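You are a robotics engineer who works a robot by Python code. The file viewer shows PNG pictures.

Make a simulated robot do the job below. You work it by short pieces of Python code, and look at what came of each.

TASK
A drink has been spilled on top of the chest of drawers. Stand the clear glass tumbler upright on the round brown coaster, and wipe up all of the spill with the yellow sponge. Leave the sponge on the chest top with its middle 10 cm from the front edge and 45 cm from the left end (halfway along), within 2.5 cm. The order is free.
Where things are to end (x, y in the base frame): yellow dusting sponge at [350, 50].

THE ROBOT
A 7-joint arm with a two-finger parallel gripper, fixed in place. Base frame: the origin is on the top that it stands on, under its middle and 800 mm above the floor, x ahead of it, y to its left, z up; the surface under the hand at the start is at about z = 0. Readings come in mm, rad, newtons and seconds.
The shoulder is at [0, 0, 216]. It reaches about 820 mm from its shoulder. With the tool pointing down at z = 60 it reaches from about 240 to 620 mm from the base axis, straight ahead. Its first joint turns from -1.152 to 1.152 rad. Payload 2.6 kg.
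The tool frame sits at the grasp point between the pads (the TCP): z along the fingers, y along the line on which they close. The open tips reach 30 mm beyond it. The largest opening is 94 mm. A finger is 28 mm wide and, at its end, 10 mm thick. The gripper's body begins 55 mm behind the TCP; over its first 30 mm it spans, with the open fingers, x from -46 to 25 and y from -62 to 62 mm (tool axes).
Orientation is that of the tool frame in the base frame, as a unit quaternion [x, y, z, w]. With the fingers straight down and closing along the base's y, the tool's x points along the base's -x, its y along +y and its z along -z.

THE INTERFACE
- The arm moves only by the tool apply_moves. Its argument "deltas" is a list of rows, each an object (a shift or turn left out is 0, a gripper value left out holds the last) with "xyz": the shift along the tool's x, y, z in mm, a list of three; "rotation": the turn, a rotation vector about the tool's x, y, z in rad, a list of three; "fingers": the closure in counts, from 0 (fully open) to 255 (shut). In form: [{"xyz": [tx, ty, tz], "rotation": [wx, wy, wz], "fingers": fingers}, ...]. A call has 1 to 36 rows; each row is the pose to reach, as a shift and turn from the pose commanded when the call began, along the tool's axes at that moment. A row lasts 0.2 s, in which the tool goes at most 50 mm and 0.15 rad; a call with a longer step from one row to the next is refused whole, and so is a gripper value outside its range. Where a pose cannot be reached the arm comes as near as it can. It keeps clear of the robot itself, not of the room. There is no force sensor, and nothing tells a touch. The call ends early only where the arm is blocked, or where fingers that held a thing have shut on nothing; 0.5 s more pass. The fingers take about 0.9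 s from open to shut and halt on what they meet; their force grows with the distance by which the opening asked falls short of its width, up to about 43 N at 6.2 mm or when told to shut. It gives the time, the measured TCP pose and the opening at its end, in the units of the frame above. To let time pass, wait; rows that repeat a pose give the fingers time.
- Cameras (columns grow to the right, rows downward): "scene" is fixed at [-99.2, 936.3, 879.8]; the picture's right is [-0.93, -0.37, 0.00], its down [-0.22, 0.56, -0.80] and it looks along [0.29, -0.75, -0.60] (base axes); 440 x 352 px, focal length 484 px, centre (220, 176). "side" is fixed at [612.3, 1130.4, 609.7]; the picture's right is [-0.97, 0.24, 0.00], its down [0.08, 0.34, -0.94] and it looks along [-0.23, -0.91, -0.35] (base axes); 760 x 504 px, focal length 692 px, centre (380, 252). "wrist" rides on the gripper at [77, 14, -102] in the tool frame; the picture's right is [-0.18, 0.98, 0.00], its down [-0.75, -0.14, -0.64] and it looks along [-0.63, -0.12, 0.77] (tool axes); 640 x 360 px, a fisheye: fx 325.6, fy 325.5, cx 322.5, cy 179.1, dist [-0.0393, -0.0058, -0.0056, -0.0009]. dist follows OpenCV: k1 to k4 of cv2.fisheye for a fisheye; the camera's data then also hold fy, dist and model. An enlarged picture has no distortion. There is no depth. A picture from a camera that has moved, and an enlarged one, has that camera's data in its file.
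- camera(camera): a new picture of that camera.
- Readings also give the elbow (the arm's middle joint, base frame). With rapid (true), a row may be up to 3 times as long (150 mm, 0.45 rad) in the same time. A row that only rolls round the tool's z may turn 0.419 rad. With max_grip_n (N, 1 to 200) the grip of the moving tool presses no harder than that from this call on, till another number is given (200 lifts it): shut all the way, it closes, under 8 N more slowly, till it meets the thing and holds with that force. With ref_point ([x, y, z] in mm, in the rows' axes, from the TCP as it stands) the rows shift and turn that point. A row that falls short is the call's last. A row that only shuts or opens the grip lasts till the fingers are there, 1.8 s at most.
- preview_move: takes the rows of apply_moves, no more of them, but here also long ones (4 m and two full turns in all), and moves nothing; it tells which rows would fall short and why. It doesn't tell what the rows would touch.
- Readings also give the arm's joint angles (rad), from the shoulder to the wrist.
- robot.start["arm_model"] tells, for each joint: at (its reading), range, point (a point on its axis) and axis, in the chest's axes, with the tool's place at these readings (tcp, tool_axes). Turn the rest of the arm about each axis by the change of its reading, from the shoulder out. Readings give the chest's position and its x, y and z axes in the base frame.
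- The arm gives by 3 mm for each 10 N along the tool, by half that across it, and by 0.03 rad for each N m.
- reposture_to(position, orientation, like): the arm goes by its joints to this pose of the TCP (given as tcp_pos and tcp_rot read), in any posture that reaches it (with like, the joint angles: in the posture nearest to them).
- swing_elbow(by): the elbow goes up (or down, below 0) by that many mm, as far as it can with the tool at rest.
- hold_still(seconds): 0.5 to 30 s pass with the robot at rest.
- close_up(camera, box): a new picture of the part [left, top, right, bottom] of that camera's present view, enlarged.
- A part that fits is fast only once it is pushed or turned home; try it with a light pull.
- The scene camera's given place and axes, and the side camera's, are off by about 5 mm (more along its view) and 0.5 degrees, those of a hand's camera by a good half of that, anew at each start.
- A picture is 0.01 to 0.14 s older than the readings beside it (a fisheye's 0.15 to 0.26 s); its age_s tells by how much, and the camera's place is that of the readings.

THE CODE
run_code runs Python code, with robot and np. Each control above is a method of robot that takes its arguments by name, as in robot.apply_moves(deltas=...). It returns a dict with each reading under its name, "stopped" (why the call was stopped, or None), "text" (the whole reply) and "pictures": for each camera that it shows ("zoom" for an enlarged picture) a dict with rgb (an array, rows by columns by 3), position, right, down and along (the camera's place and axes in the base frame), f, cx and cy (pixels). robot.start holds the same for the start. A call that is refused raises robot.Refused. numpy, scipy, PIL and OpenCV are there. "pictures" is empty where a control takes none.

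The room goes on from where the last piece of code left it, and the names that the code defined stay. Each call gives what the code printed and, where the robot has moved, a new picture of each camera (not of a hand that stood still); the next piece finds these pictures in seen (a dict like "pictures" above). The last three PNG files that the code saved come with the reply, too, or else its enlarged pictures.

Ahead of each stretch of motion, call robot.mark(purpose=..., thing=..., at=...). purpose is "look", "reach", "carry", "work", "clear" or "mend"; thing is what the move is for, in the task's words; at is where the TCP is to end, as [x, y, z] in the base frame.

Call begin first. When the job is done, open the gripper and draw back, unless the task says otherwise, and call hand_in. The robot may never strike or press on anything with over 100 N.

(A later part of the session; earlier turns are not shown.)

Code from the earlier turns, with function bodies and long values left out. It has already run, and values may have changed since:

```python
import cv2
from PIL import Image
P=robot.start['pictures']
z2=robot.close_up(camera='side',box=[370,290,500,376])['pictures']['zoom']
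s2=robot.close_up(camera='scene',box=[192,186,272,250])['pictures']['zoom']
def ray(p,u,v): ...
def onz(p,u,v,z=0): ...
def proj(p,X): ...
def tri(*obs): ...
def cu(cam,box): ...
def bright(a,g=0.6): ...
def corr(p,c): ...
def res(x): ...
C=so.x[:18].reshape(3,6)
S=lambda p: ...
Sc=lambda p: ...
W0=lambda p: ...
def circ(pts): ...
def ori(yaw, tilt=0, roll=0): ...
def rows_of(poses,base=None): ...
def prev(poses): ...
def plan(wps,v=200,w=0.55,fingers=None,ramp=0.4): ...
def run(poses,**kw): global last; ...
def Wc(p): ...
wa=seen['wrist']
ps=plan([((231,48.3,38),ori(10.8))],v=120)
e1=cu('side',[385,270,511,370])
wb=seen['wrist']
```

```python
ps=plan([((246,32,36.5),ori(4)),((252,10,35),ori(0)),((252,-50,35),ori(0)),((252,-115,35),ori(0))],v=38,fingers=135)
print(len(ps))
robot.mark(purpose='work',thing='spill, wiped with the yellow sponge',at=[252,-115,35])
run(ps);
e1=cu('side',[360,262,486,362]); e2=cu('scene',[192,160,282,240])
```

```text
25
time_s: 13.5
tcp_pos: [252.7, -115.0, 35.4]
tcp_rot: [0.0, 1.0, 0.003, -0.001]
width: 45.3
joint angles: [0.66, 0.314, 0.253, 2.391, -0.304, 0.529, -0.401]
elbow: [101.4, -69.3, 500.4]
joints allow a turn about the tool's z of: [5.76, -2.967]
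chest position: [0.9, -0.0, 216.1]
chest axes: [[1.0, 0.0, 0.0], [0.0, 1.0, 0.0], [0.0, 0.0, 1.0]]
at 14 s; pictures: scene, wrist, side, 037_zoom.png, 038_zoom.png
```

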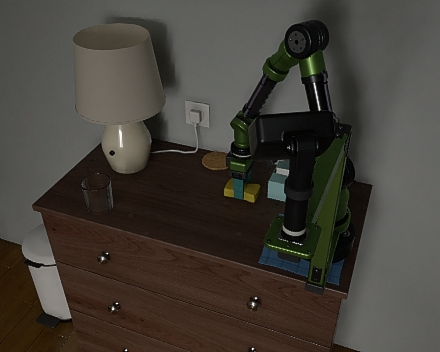

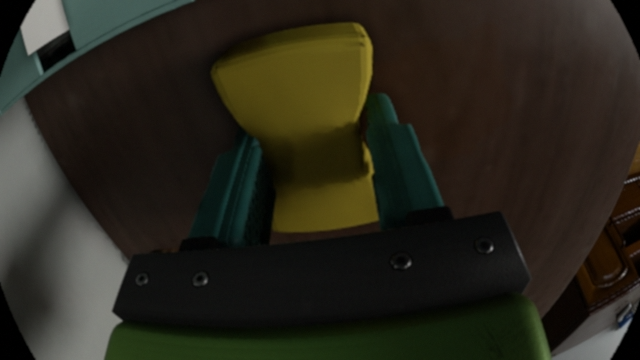

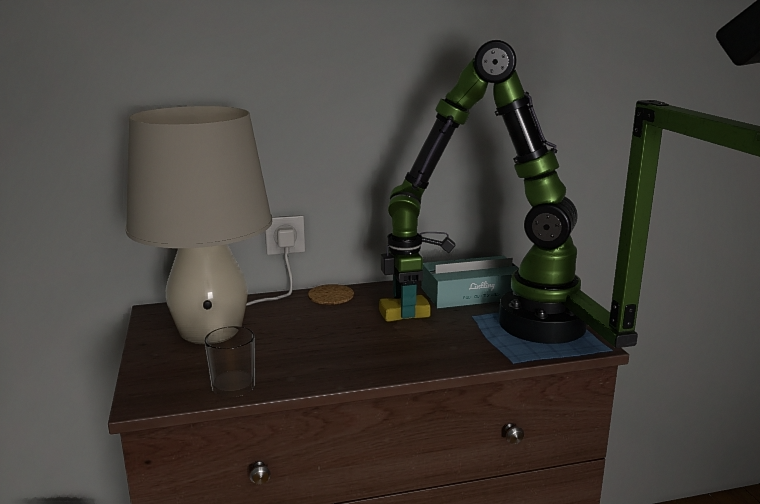

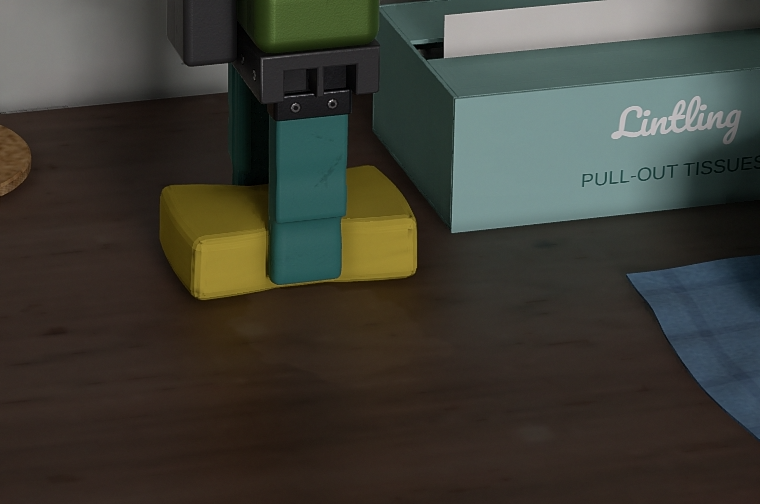

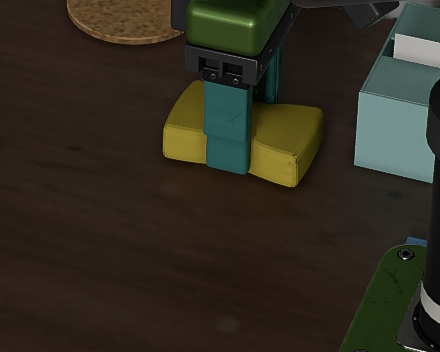

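```python
def ortho(p,x0=160,x1=360,y0=-190,y1=60,s=2.4):
    xs=np.arange(x1,x0,-1/s);ys=np.arange(y0,y1,1/s);X,Y=np.meshgrid(xs,ys)
    uv=proj(p,np.c_[X.ravel(),Y.ravel(),0*X.ravel()]).reshape(*X.shape,2).astype(np.float32)
    return cv2.remap(p['rgb'],uv[...,0],uv[...,1],cv2.INTER_LINEAR)
def enh(a,k=3.2): return np.clip((a.astype(float)-12)*k,0,255).astype(np.uint8)
def chroma(a):
    a=cv2.GaussianBlur(a.astype(np.float32),(0,0),2)+1; r=a[...,0]/a[...,2]
    return cv2.applyColorMap(np.clip((r-1.1)/1.3*255,0,255).astype(np.uint8),cv2.COLORMAP_JET)[...,::-1]
o=[ortho(S(e1)),ortho(Sc(e2)),ortho(seen['wrist'])]
Image.fromarray(np.vstack([np.hstack([enh(a) for a in o]),np.hstack([chroma(a) for a in o])])).save('a.png')
o=[ortho(S(z2)),ortho(Sc(s2)),ortho(wb)]
Image.fromarray(np.vstack([np.hstack([enh(a) for a in o]),np.hstack([chroma(a) for a in o])])).save('b.png')
```

```text
at 14 s; pictures: a.png, b.png
```

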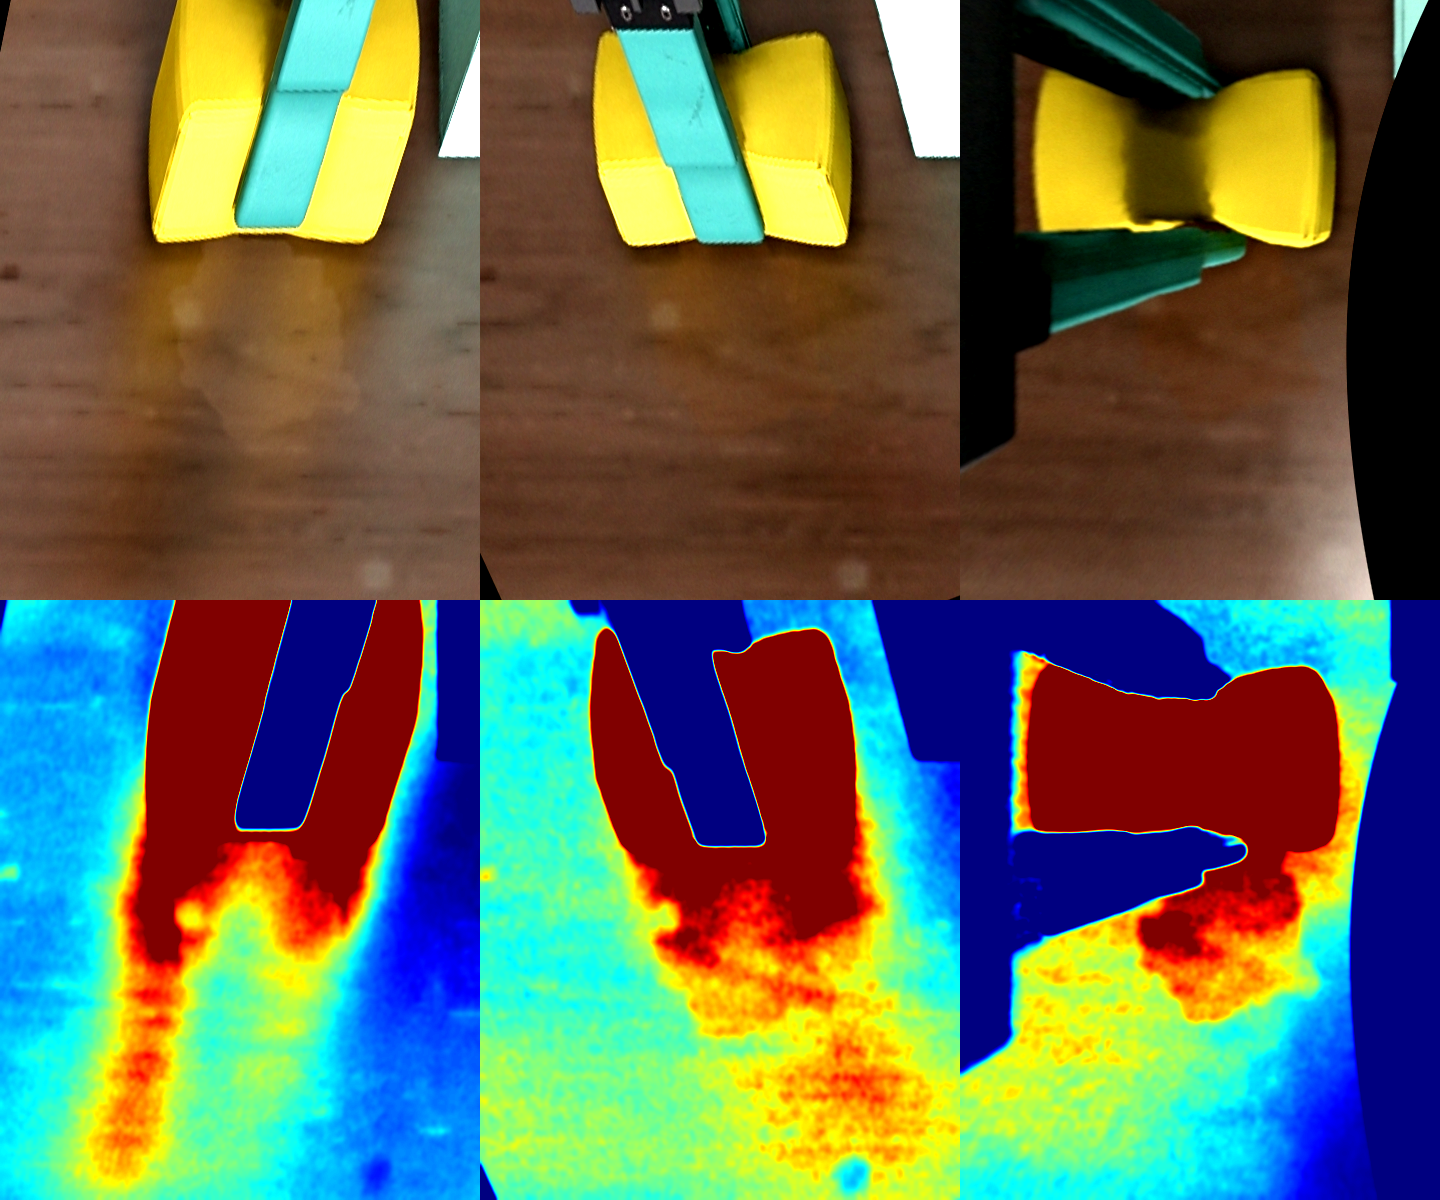

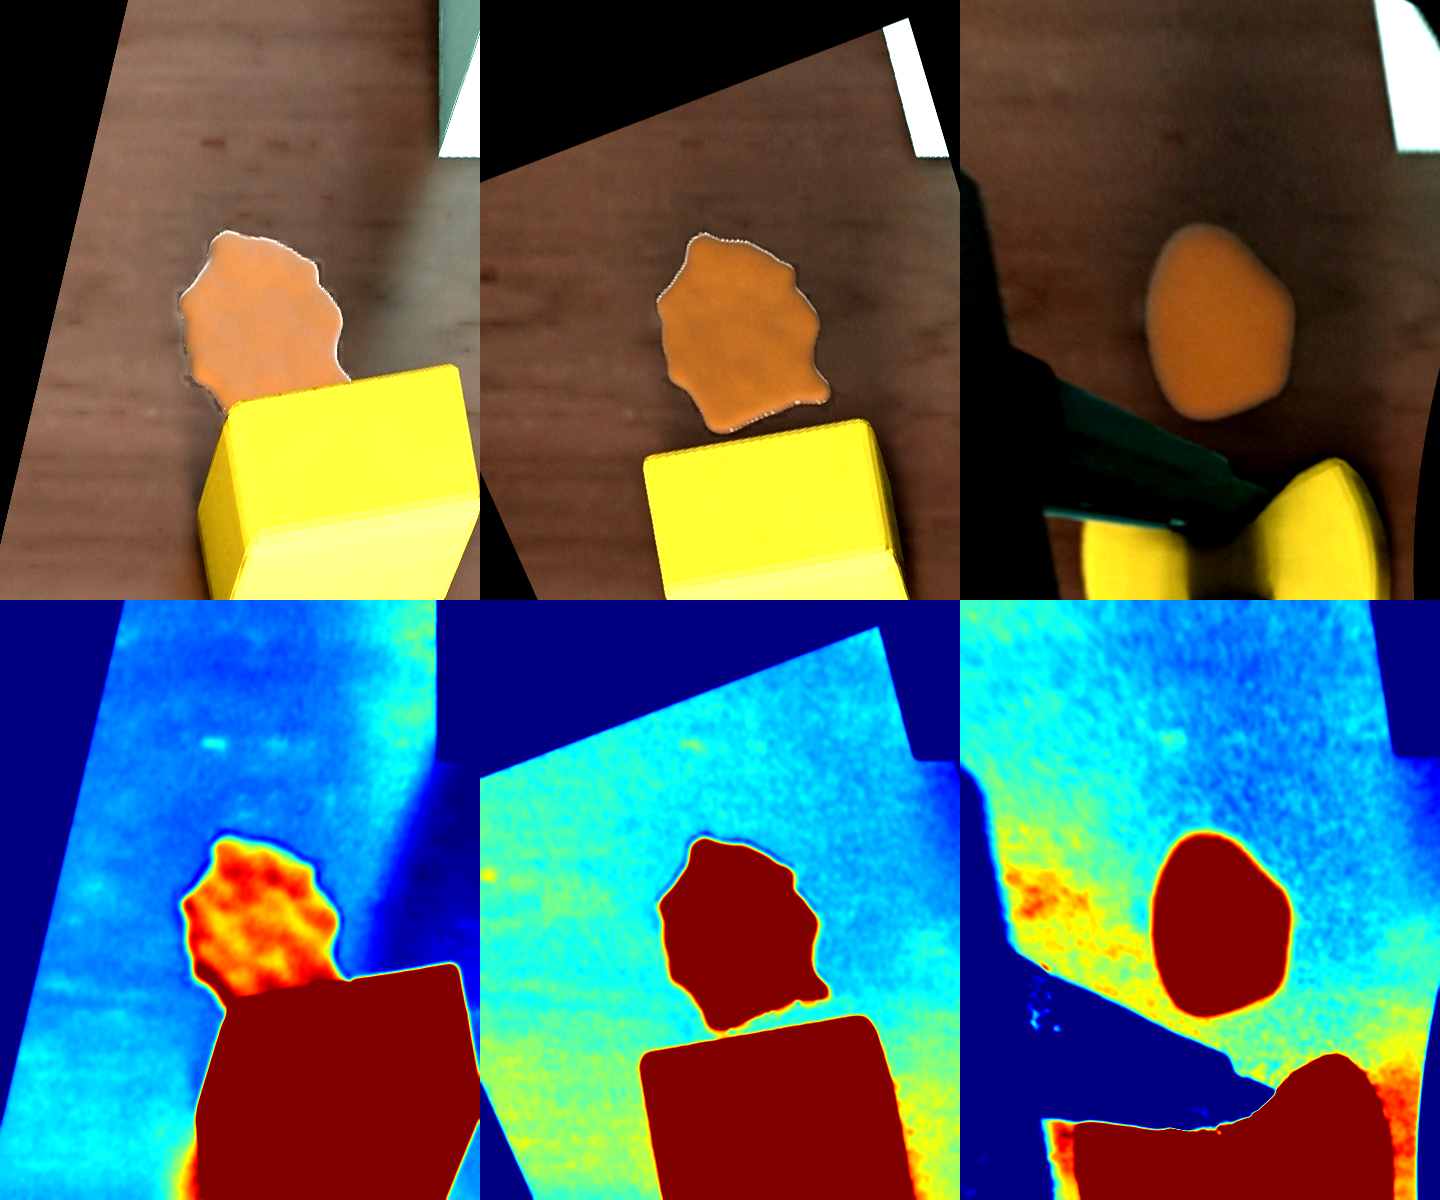

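```python
ps=plan([((250,-100,34),ori(0)),((249.5,-40,34),ori(0)),((249.5,30,34),ori(0))],v=32)
print(len(ps))
robot.mark(purpose='work',thing='spill, wiped with the yellow sponge',at=[249.5,30,34])
run(ps);
e1=cu('side',[360,280,486,380]); e2=cu('scene',[192,170,282,250])
o=[ortho(S(e1)),ortho(Sc(e2)),ortho(robot.camera(camera='wrist')['pictures']['wrist'])]
Image.fromarray(np.vstack([np.hstack([enh(a) for a in o]),np.hstack([chroma(a) for a in o])])).save('a.png')
Image.fromarray(bright(e1['rgb'])).save('b.png')
```

```text
25
time_s: 18.7
tcp_pos: [251.5, 28.3, 35.2]
tcp_rot: [0.0, 1.0, -0.001, -0.002]
width: 45.3
joint angles: [0.215, 0.271, 0.347, 2.482, -0.353, 0.485, 0.208]
elbow: [110.3, -14.3, 510.4]
joints allow a turn about the tool's z of: [3.84, -3.84]
chest position: [0.9, -0.0, 216.1]
chest axes: [[1.0, 0.0, 0.0], [0.0, 1.0, 0.0], [0.0, 0.0, 1.0]]
at 19 s; pictures: scene, wrist, side, a.png, b.png
```

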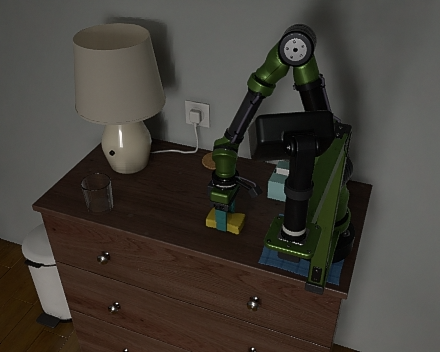

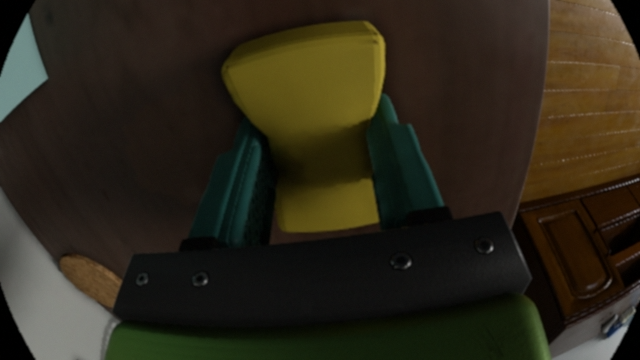

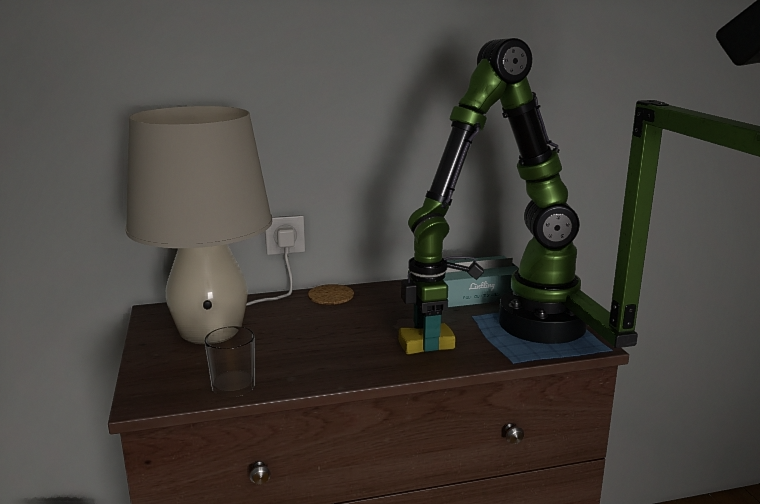

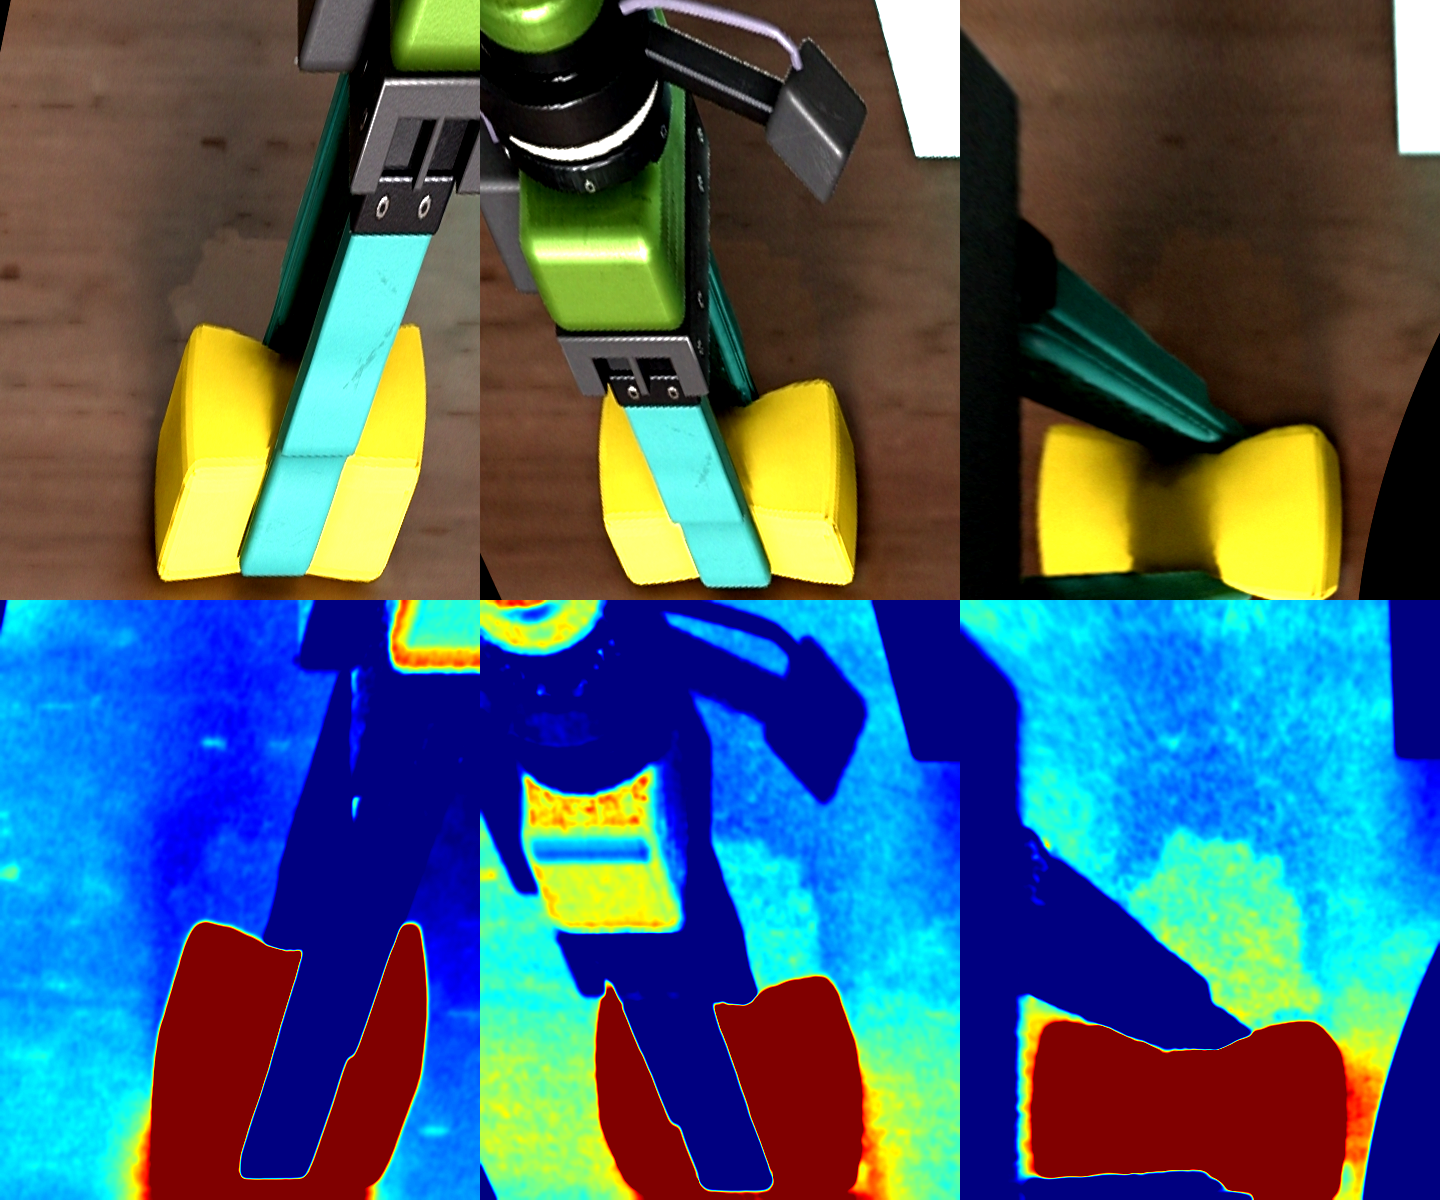

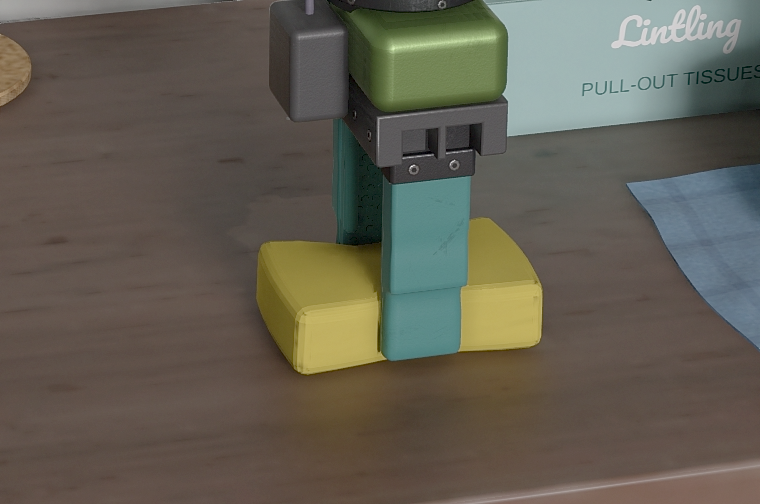

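```python
import glob,os
print(sorted(os.listdir('.'))[-25:])
after2=dict(side=e1,scene=e2,wrist=seen['wrist'])
wz2=cu('wrist',[60,70,260,250])
def samp(p,x,y,r=3):
    return ortho(p,x-r,x+r,y-r,y+r,3).reshape(-1,3).mean(0)
def report(d):
    for n,p in(('side',S(d['side'])),('scene',Sc(d['scene'])),('wrist',d['wrist'])):
        for a,b in {'side':[((262,-85),(262,-101)),((280,-63),(294,-63))],'scene':[((235,-75),(235,-93)),((226,-55),(212,-55))],'wrist':[((255,-82),(255,-100)),((235,-72),(235,-93)),((226,-55),(208,-55))]}[n]:
            print(n,a,samp(p,*a),samp(p,*b),samp(p,*a)-samp(p,*b))
report(after2)
Image.fromarray(enh(wz2['rgb'],4)).save('a.png')
```

```text
['.link', '.mark', '.new', '.shown', 'a.png', 'b.png', 'now.json', 'pics', 'printed.txt']
side (262, -85) [41.35 35.15 30.6 ] [32.11 27.75 24.65] [9.24 7.4  5.94]
side (280, -63) [42.47 36.53 32.21] [37.58 31.9  28.57] [4.89 4.62 3.64]
scene (235, -75) [32.06 25.39 20.2 ] [30.36 25.17 21.25] [ 1.69  0.22 -1.04]
scene (226, -55) [32.63 25.69 20.52] [33.02 26.7  22.21] [-0.39 -1.   -1.7 ]
wrist (255, -82) [27.95 21.64 15.95] [24.85 20.57 16.43] [ 3.1   1.06 -0.48]
wrist (235, -72) [30.11 22.97 17.17] [27.89 22.69 18.63] [ 2.22  0.27 -1.46]
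wrist (226, -55) [29.74 22.27 16.65] [32.18 25.4  20.2 ] [-2.44 -3.13 -3.55]
at 19 s; pictures: a.png
```

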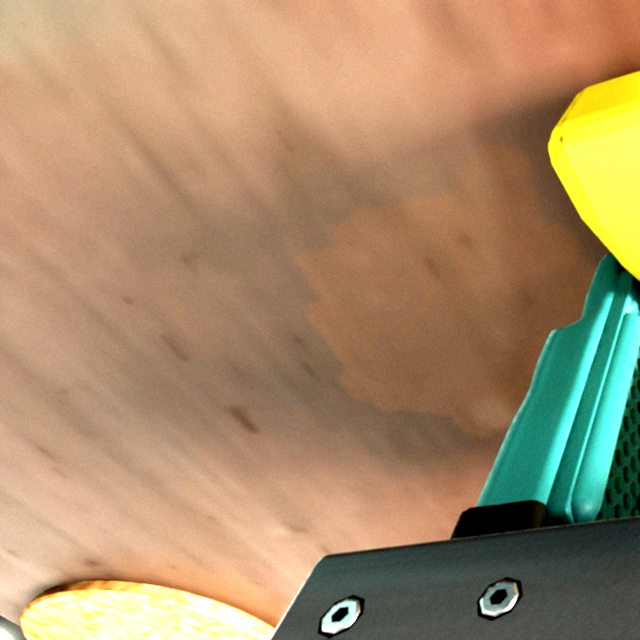

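```python
n=34; t=np.arange(1,n+1)/n
ys=30-125*(1-np.cos(2*np.pi*t))/2
zs=34-2*np.clip(t*8,0,1)
ps=[((249,y,z),ori(0),None) for y,z in zip(ys,zs)]
robot.mark(purpose='work',thing='spill, wiped with the yellow sponge',at=[249,30,32])
run(ps);
e1=cu('side',[360,280,486,380]); e2=cu('scene',[192,170,282,250])
after4=dict(side=e1,scene=e2,wrist=robot.camera(camera='wrist')['pictures']['wrist'])
report(after4)
wz4=cu('wrist',[60,70,260,250])
Image.fromarray(np.hstack([enh(wz2['rgb'],4),enh(wz4['rgb'],4)])).save('a.png')
Image.fromarray(bright(e1['rgb'])).save('b.png')
```

```text
time_s: 25.9
tcp_pos: [250.5, 29.8, 33.2]
tcp_rot: [-0.001, 1.0, -0.003, 0.0]
width: 45.3
joint angles: [0.182, 0.272, 0.318, 2.485, -0.347, 0.468, 0.216]
elbow: [109.7, -12.0, 508.8]
joints allow a turn about the tool's z of: [3.84, -3.84]
chest position: [0.9, -0.0, 216.1]
chest axes: [[1.0, 0.0, 0.0], [0.0, 1.0, 0.0], [0.0, 0.0, 1.0]]
side (262, -85) [37.82 32.9  29.62] [32.43 27.74 24.9 ] [5.4  5.15 4.72]
side (280, -63) [39.85 34.64 31.14] [37.6  32.1  28.28] [2.25 2.54 2.86]
scene (235, -75) [30.81 24.88 20.24] [31.27 25.89 21.61] [-0.47 -1.01 -1.37]
scene (226, -55) [31.44 25.43 20.79] [33.2  27.21 22.65] [-1.76 -1.77 -1.86]
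wrist (255, -82) [23.86 19.09 14.93] [22.78 19.12 15.37] [ 1.09 -0.03 -0.44]
wrist (235, -72) [25.82 20.17 16.33] [25.88 21.16 17.52] [-0.06 -0.99 -1.2 ]
wrist (226, -55) [25.79 20.26 15.22] [30.68 24.02 19.31] [-4.89 -3.76 -4.09]
at 26 s; pictures: scene, wrist, side, a.png, b.png
```

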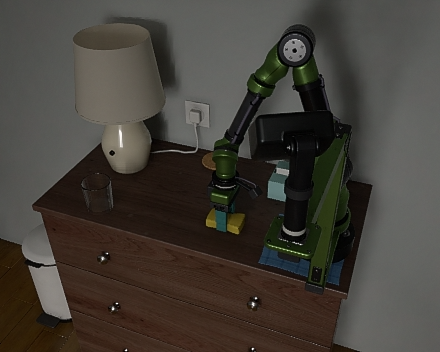

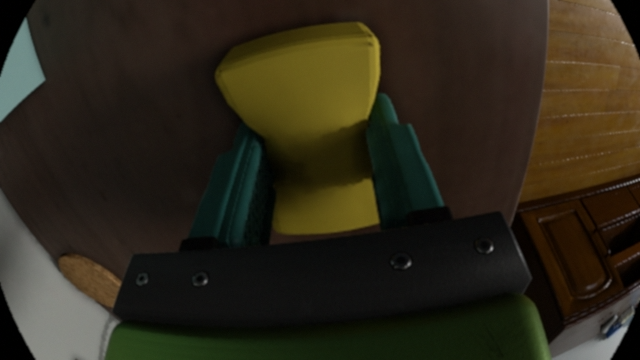

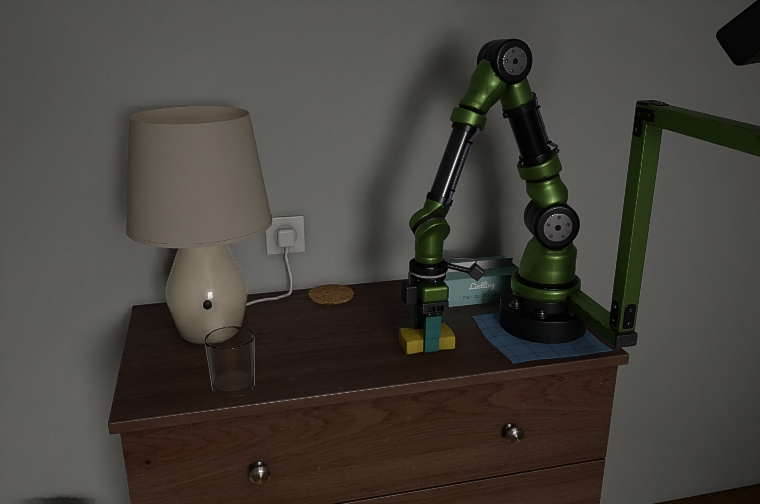

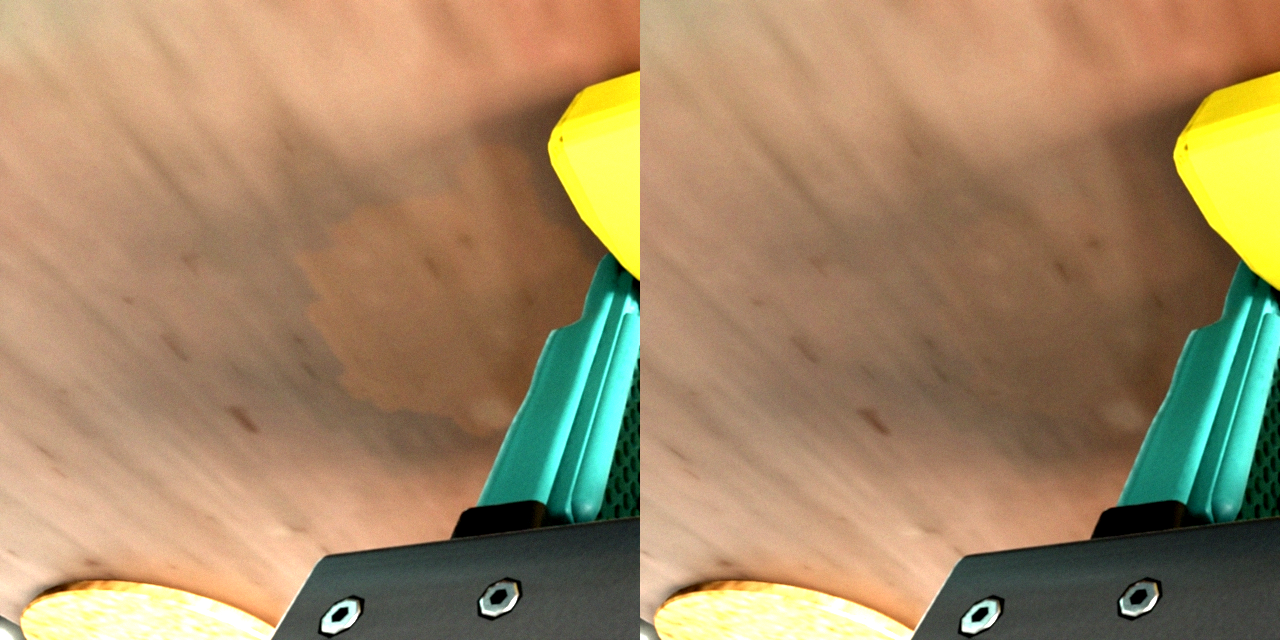

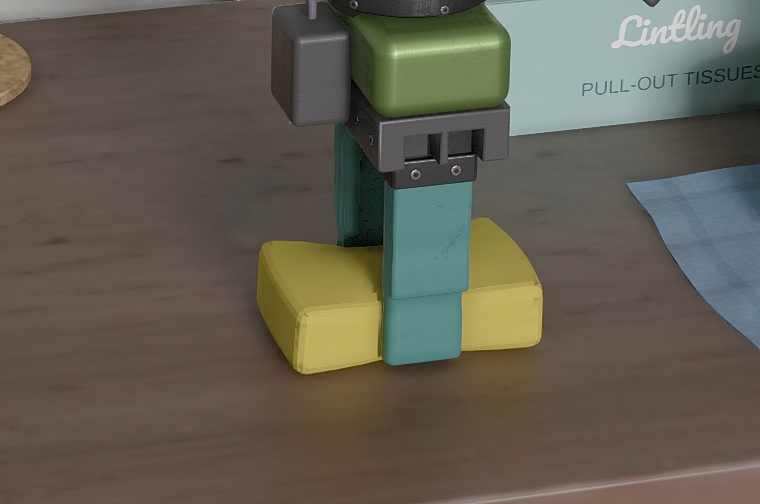

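```python
n=36; t=np.arange(1,n+1)/n
ys=30-130*(1-np.cos(2*np.pi*t))/2
ps=[((249,y,32),ori(0),None) for y in ys]
robot.mark(purpose='work',thing='spill, wiped with the yellow sponge',at=[249,30,32])
run(ps);
e1=cu('side',[360,280,486,380]); e2=cu('scene',[192,170,282,250])
after6=dict(side=e1,scene=e2,wrist=robot.camera(camera='wrist')['pictures']['wrist'])
report(after6)
wz6=cu('wrist',[60,70,260,250])
def chroma2(a,lo=1.2,hi=1.8):
    a=cv2.GaussianBlur(a.astype(np.float32),(0,0),3)+1; r=a[...,0]/a[...,2]
    return cv2.applyColorMap(np.clip((r-lo)/(hi-lo)*255,0,255).astype(np.uint8),cv2.COLORMAP_JET)[...,::-1]
Image.fromarray(np.vstack([np.hstack([enh(wz4['rgb'],4),enh(wz6['rgb'],4)]),np.hstack([chroma2(wz4['rgb']),chroma2(wz6['rgb'])])])).save('a.png')
```

```text
time_s: 33.5
tcp_pos: [250.2, 29.6, 32.8]
tcp_rot: [-0.001, 1.0, -0.003, 0.0]
width: 45.3
joint angles: [0.215, 0.276, 0.353, 2.487, -0.374, 0.469, 0.239]
elbow: [107.7, -15.8, 511.4]
joints allow a turn about the tool's z of: [3.84, -3.84]
chest position: [0.9, -0.0, 216.1]
chest axes: [[1.0, 0.0, 0.0], [0.0, 1.0, 0.0], [0.0, 0.0, 1.0]]
side (262, -85) [35.6  31.5  27.73] [32.4  28.13 24.87] [3.2  3.36 2.86]
side (280, -63) [37.76 33.47 30.35] [37.63 32.04 28.52] [0.12 1.43 1.84]
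scene (235, -75) [29.73 24.69 20.72] [31.16 25.87 21.54] [-1.44 -1.18 -0.82]
scene (226, -55) [30.48 24.73 20.59] [32.97 26.67 22.32] [-2.48 -1.94 -1.73]
wrist (255, -82) [22.45 18.44 14.89] [22.19 18.27 14.54] [0.27 0.17 0.35]
wrist (235, -72) [24.7  19.66 15.93] [25.38 20.37 16.58] [-0.68 -0.71 -0.65]
wrist (226, -55) [24.47 19.19 14.9 ] [29.44 23.28 18.4 ] [-4.98 -4.1  -3.5 ]
at 33 s; pictures: scene, wrist, side, a.png
```

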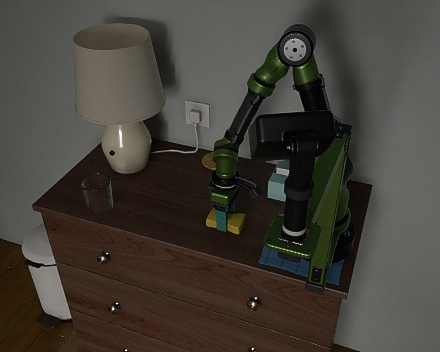

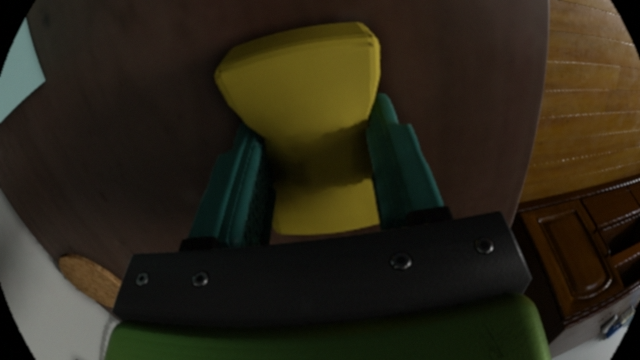

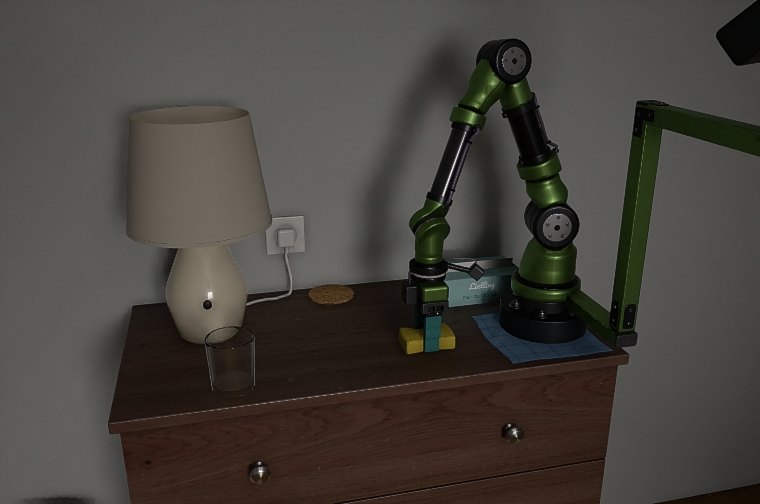

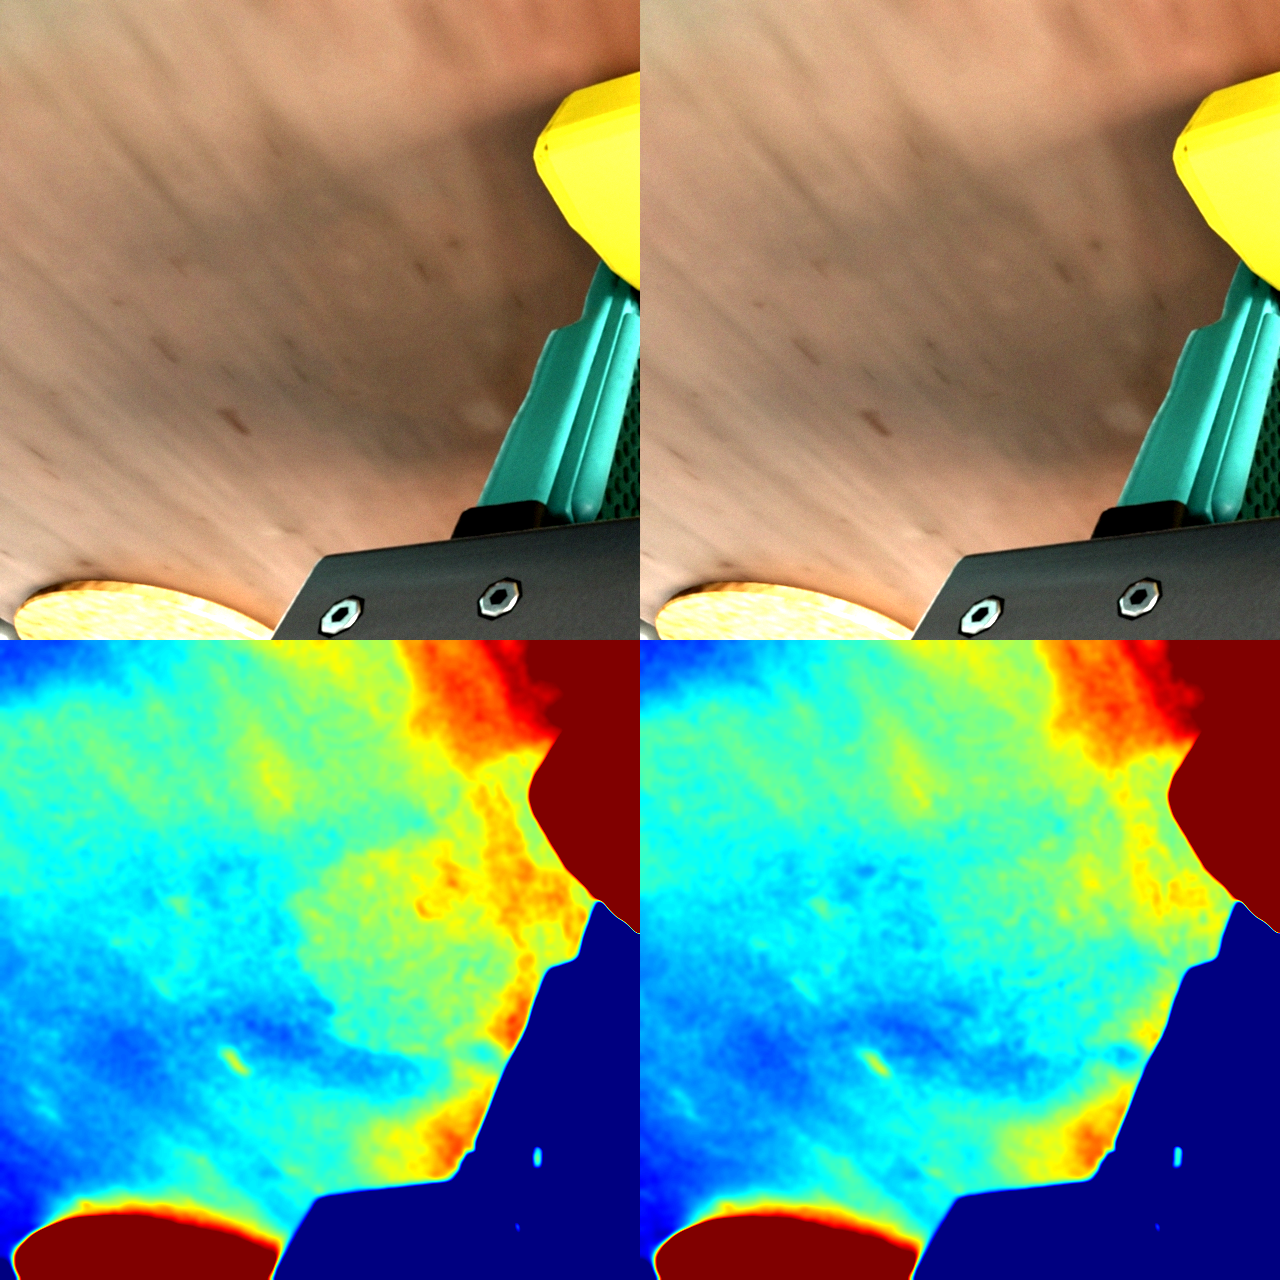

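```python
from scipy import ndimage as ndi
def lr(a): 
    a=a.astype(np.float32)+0.5; return np.log(a[...,0]/a[...,2])
o2,o4,o6=[ortho(w,190,310,-130,0,4) for w in(wz2,wz4,wz6)]
df=ndi.gaussian_filter(lr(o2)-lr(o6),3)
valid=np.ones(df.shape,bool)
for o in(o2,o4,o6):
    g=ndi.gaussian_filter(lr(o),2); valid&=(g>0.15)&(g<0.9)&(o[...,0]>10)
valid=ndi.binary_erosion(valid,iterations=14)
m=(df>0.09)
sd=(ndi.distance_transform_edt(m)-ndi.distance_transform_edt(~m))/4
valid[int((130-45)*4):]=False
for o in(o2,o4,o6):
    L=lr(o); print([round(float(L[valid&(sd>a)&(sd<=a+2)].mean()),3) for a in range(-12,12,2)])
    k=valid&(abs(sd)>2.5)&(abs(sd)<11); print('step',np.linalg.lstsq(np.c_[np.ones(k.sum()),sd[k],sd[k]>0],L[k],rcond=None)[0][2].round(4))
Image.fromarray(np.hstack([chroma2(o2),chroma2(o4),chroma2(o6)])).save('a.png')
```

```text
code18:15: RuntimeWarning: Mean of empty slice.
  L=lr(o); print([round(float(L[valid&(sd>a)&(sd<=a+2)].mean()),3) for a in range(-12,12,2)])
numpy/_core/_methods.py:144: RuntimeWarning: invalid value encountered in divide
  ret = ret.dtype.type(ret / rcount)
[0.36, 0.357, 0.36, 0.362, 0.376, 0.455, 0.486, 0.492, 0.488, 0.49, 0.525, nan]
step 0.1192
[0.364, 0.365, 0.365, 0.366, 0.376, 0.414, 0.419, 0.412, 0.409, 0.41, 0.452, nan]
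step 0.0363
[0.362, 0.361, 0.359, 0.359, 0.364, 0.385, 0.38, 0.375, 0.371, 0.371, 0.39, nan]
step 0.0154
at 33 s; pictures: a.png
```

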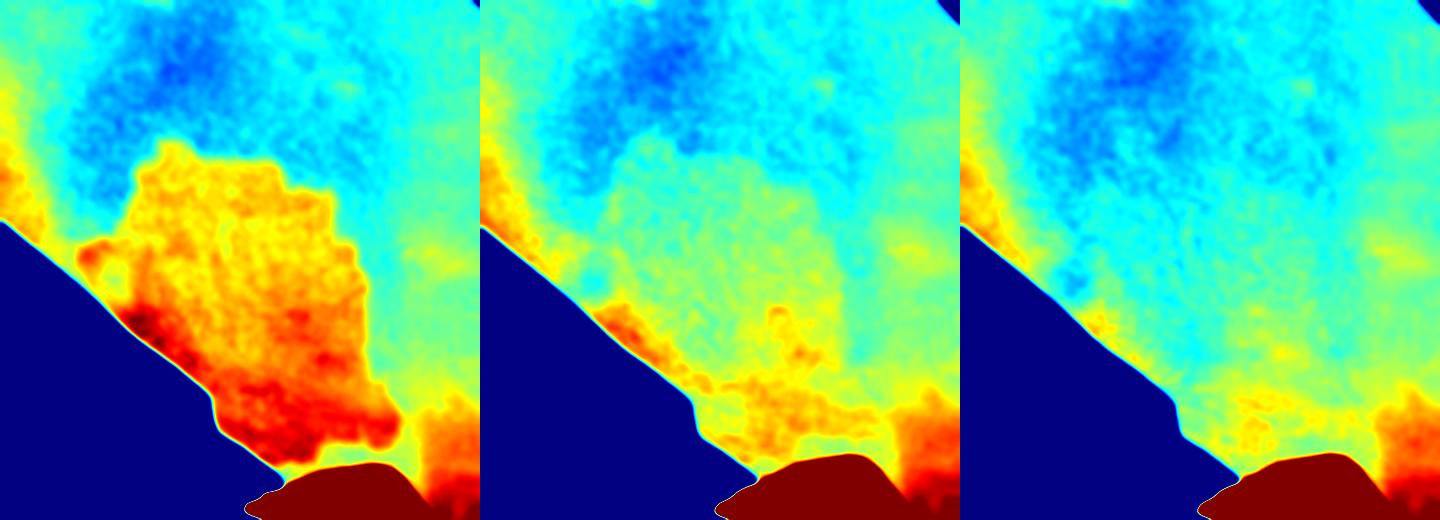

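```python
ps=plan([((256,31.5,52),ori(0)),((300,41,62),ori(0)),((345,50.5,52),ori(0)),((350.5,51.5,35),ori(0))],v=110)
robot.mark(purpose='carry',thing='yellow sponge',at=[350.5,51.5,35])
run(ps);
e1=cu('side',[330,280,490,386]); e2=cu('scene',[165,170,265,250])
Image.fromarray(bright(e1['rgb'])).save('b.png')
o=[ortho(S(e1),160,420,-170,100),ortho(Sc(e2),160,420,-170,100)]
Image.fromarray(np.hstack([enh(a) for a in o])).save('a.png')
```

```text
time_s: 35.7
tcp_pos: [351.5, 50.6, 36.5]
tcp_rot: [-0.001, 1.0, -0.001, 0.001]
width: 45.3
joint angles: [0.136, 0.485, 0.326, 2.105, -0.45, 0.686, 0.206]
elbow: [168.2, -12.2, 476.4]
joints allow a turn about the tool's z of: [4.014, -3.665]
chest position: [0.9, -0.0, 216.1]
chest axes: [[1.0, 0.0, 0.0], [0.0, 1.0, 0.0], [0.0, 0.0, 1.0]]
at 36 s; pictures: scene, wrist, side, b.png, a.png
```

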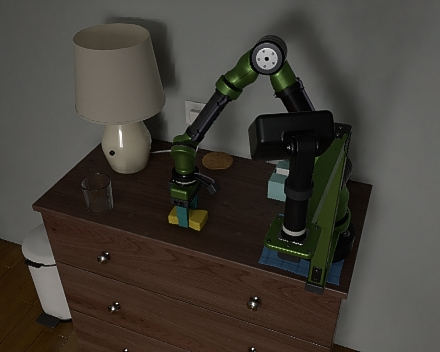

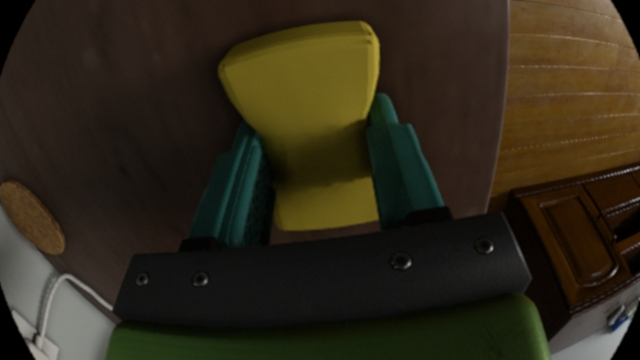

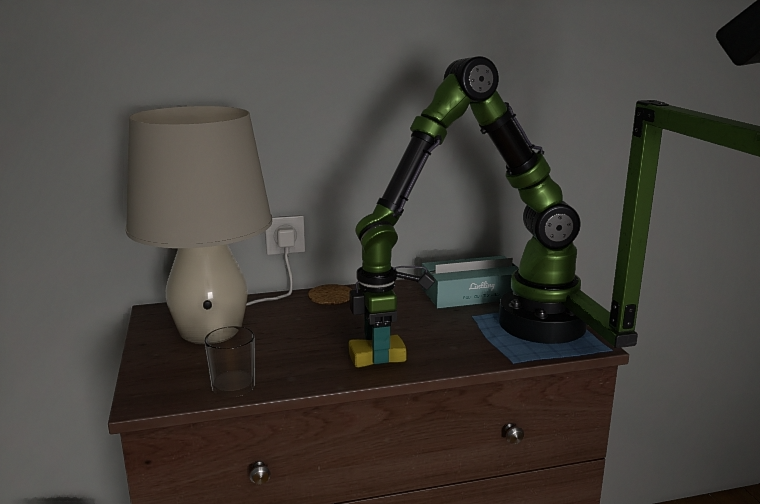

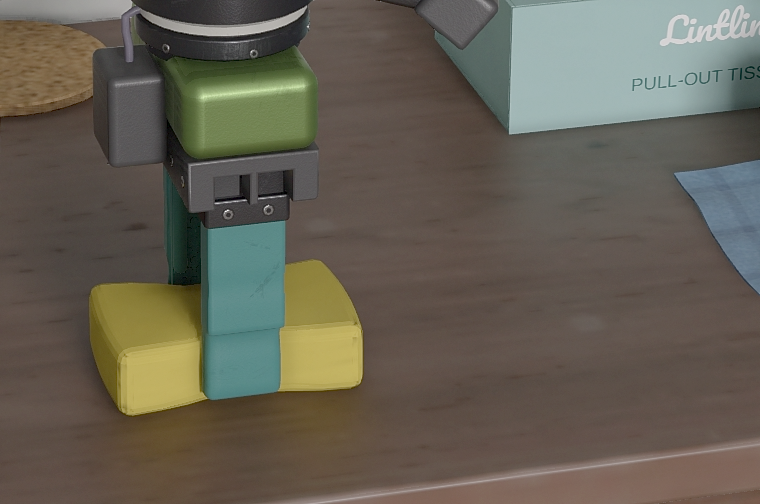

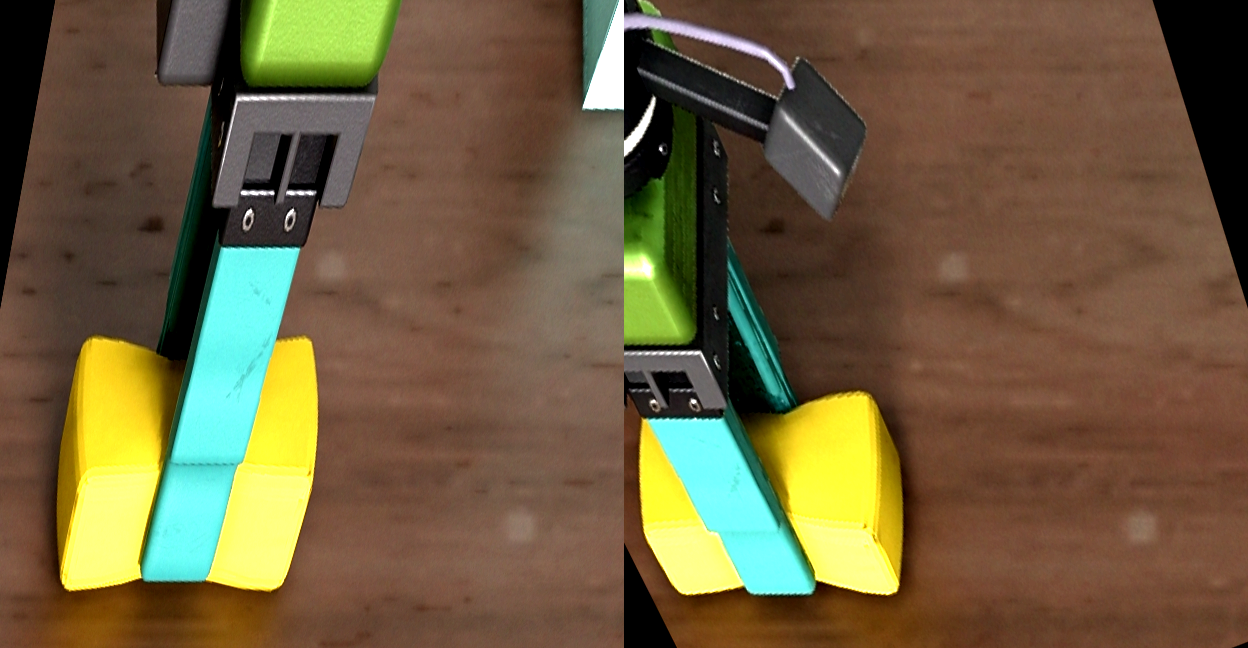

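```python
G=np.array([606.3,88.5,76.]); Rg=ori(0,25); ax=Rg.apply([0,0,1]); print(ax)
pre=G-70*ax
robot.mark(purpose='clear',thing='yellow sponge',at=[350.5,51.5,36])
run([((350.5,51.5,35),ori(0),0)]);
ps=plan([((354,52,78),ori(0,1)),((420,66,140),ori(0,11)),((530,85,162),ori(0,23)),(pre,Rg)],v=200)
prev(ps+[(G,Rg)])
robot.mark(purpose='reach',thing='clear glass tumbler',at=[float(a) for a in G])
run(ps);
g1=cu('side',[180,260,330,400]); g2=cu('wrist',[210,40,450,240])
```

```text
[ 0.42  0.   -0.91]
time_s: 36.8
tcp_pos: [351.6, 50.6, 36.1]
tcp_rot: [-0.001, 1.0, -0.001, 0.001]
width: 93.5
joint angles: [0.136, 0.487, 0.326, 2.105, -0.452, 0.684, 0.208]
elbow: [167.5, -12.4, 476.7]
joints allow a turn about the tool's z of: [4.014, -3.665]
chest position: [0.9, -0.0, 216.1]
chest axes: [[1.0, 0.0, 0.0], [0.0, 1.0, 0.0], [0.0, 0.0, 1.0]]
every row is in reach
time_s: 39.2
tcp_pos: [576.9, 89.5, 138.9]
tcp_rot: [0.001, 0.977, 0.002, 0.214]
width: 93.5
joint angles: [-0.005, 0.686, 0.265, 1.388, -0.588, 0.799, 0.215]
elbow: [213.9, 9.1, 442.0]
joints allow a turn about the tool's z of: [4.014, -3.491]
chest position: [0.9, -0.0, 216.1]
chest axes: [[1.0, 0.0, 0.0], [0.0, 1.0, 0.0], [0.0, 0.0, 1.0]]
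at 39 s; pictures: scene, wrist, side, 065_zoom.png, 066_zoom.png
```

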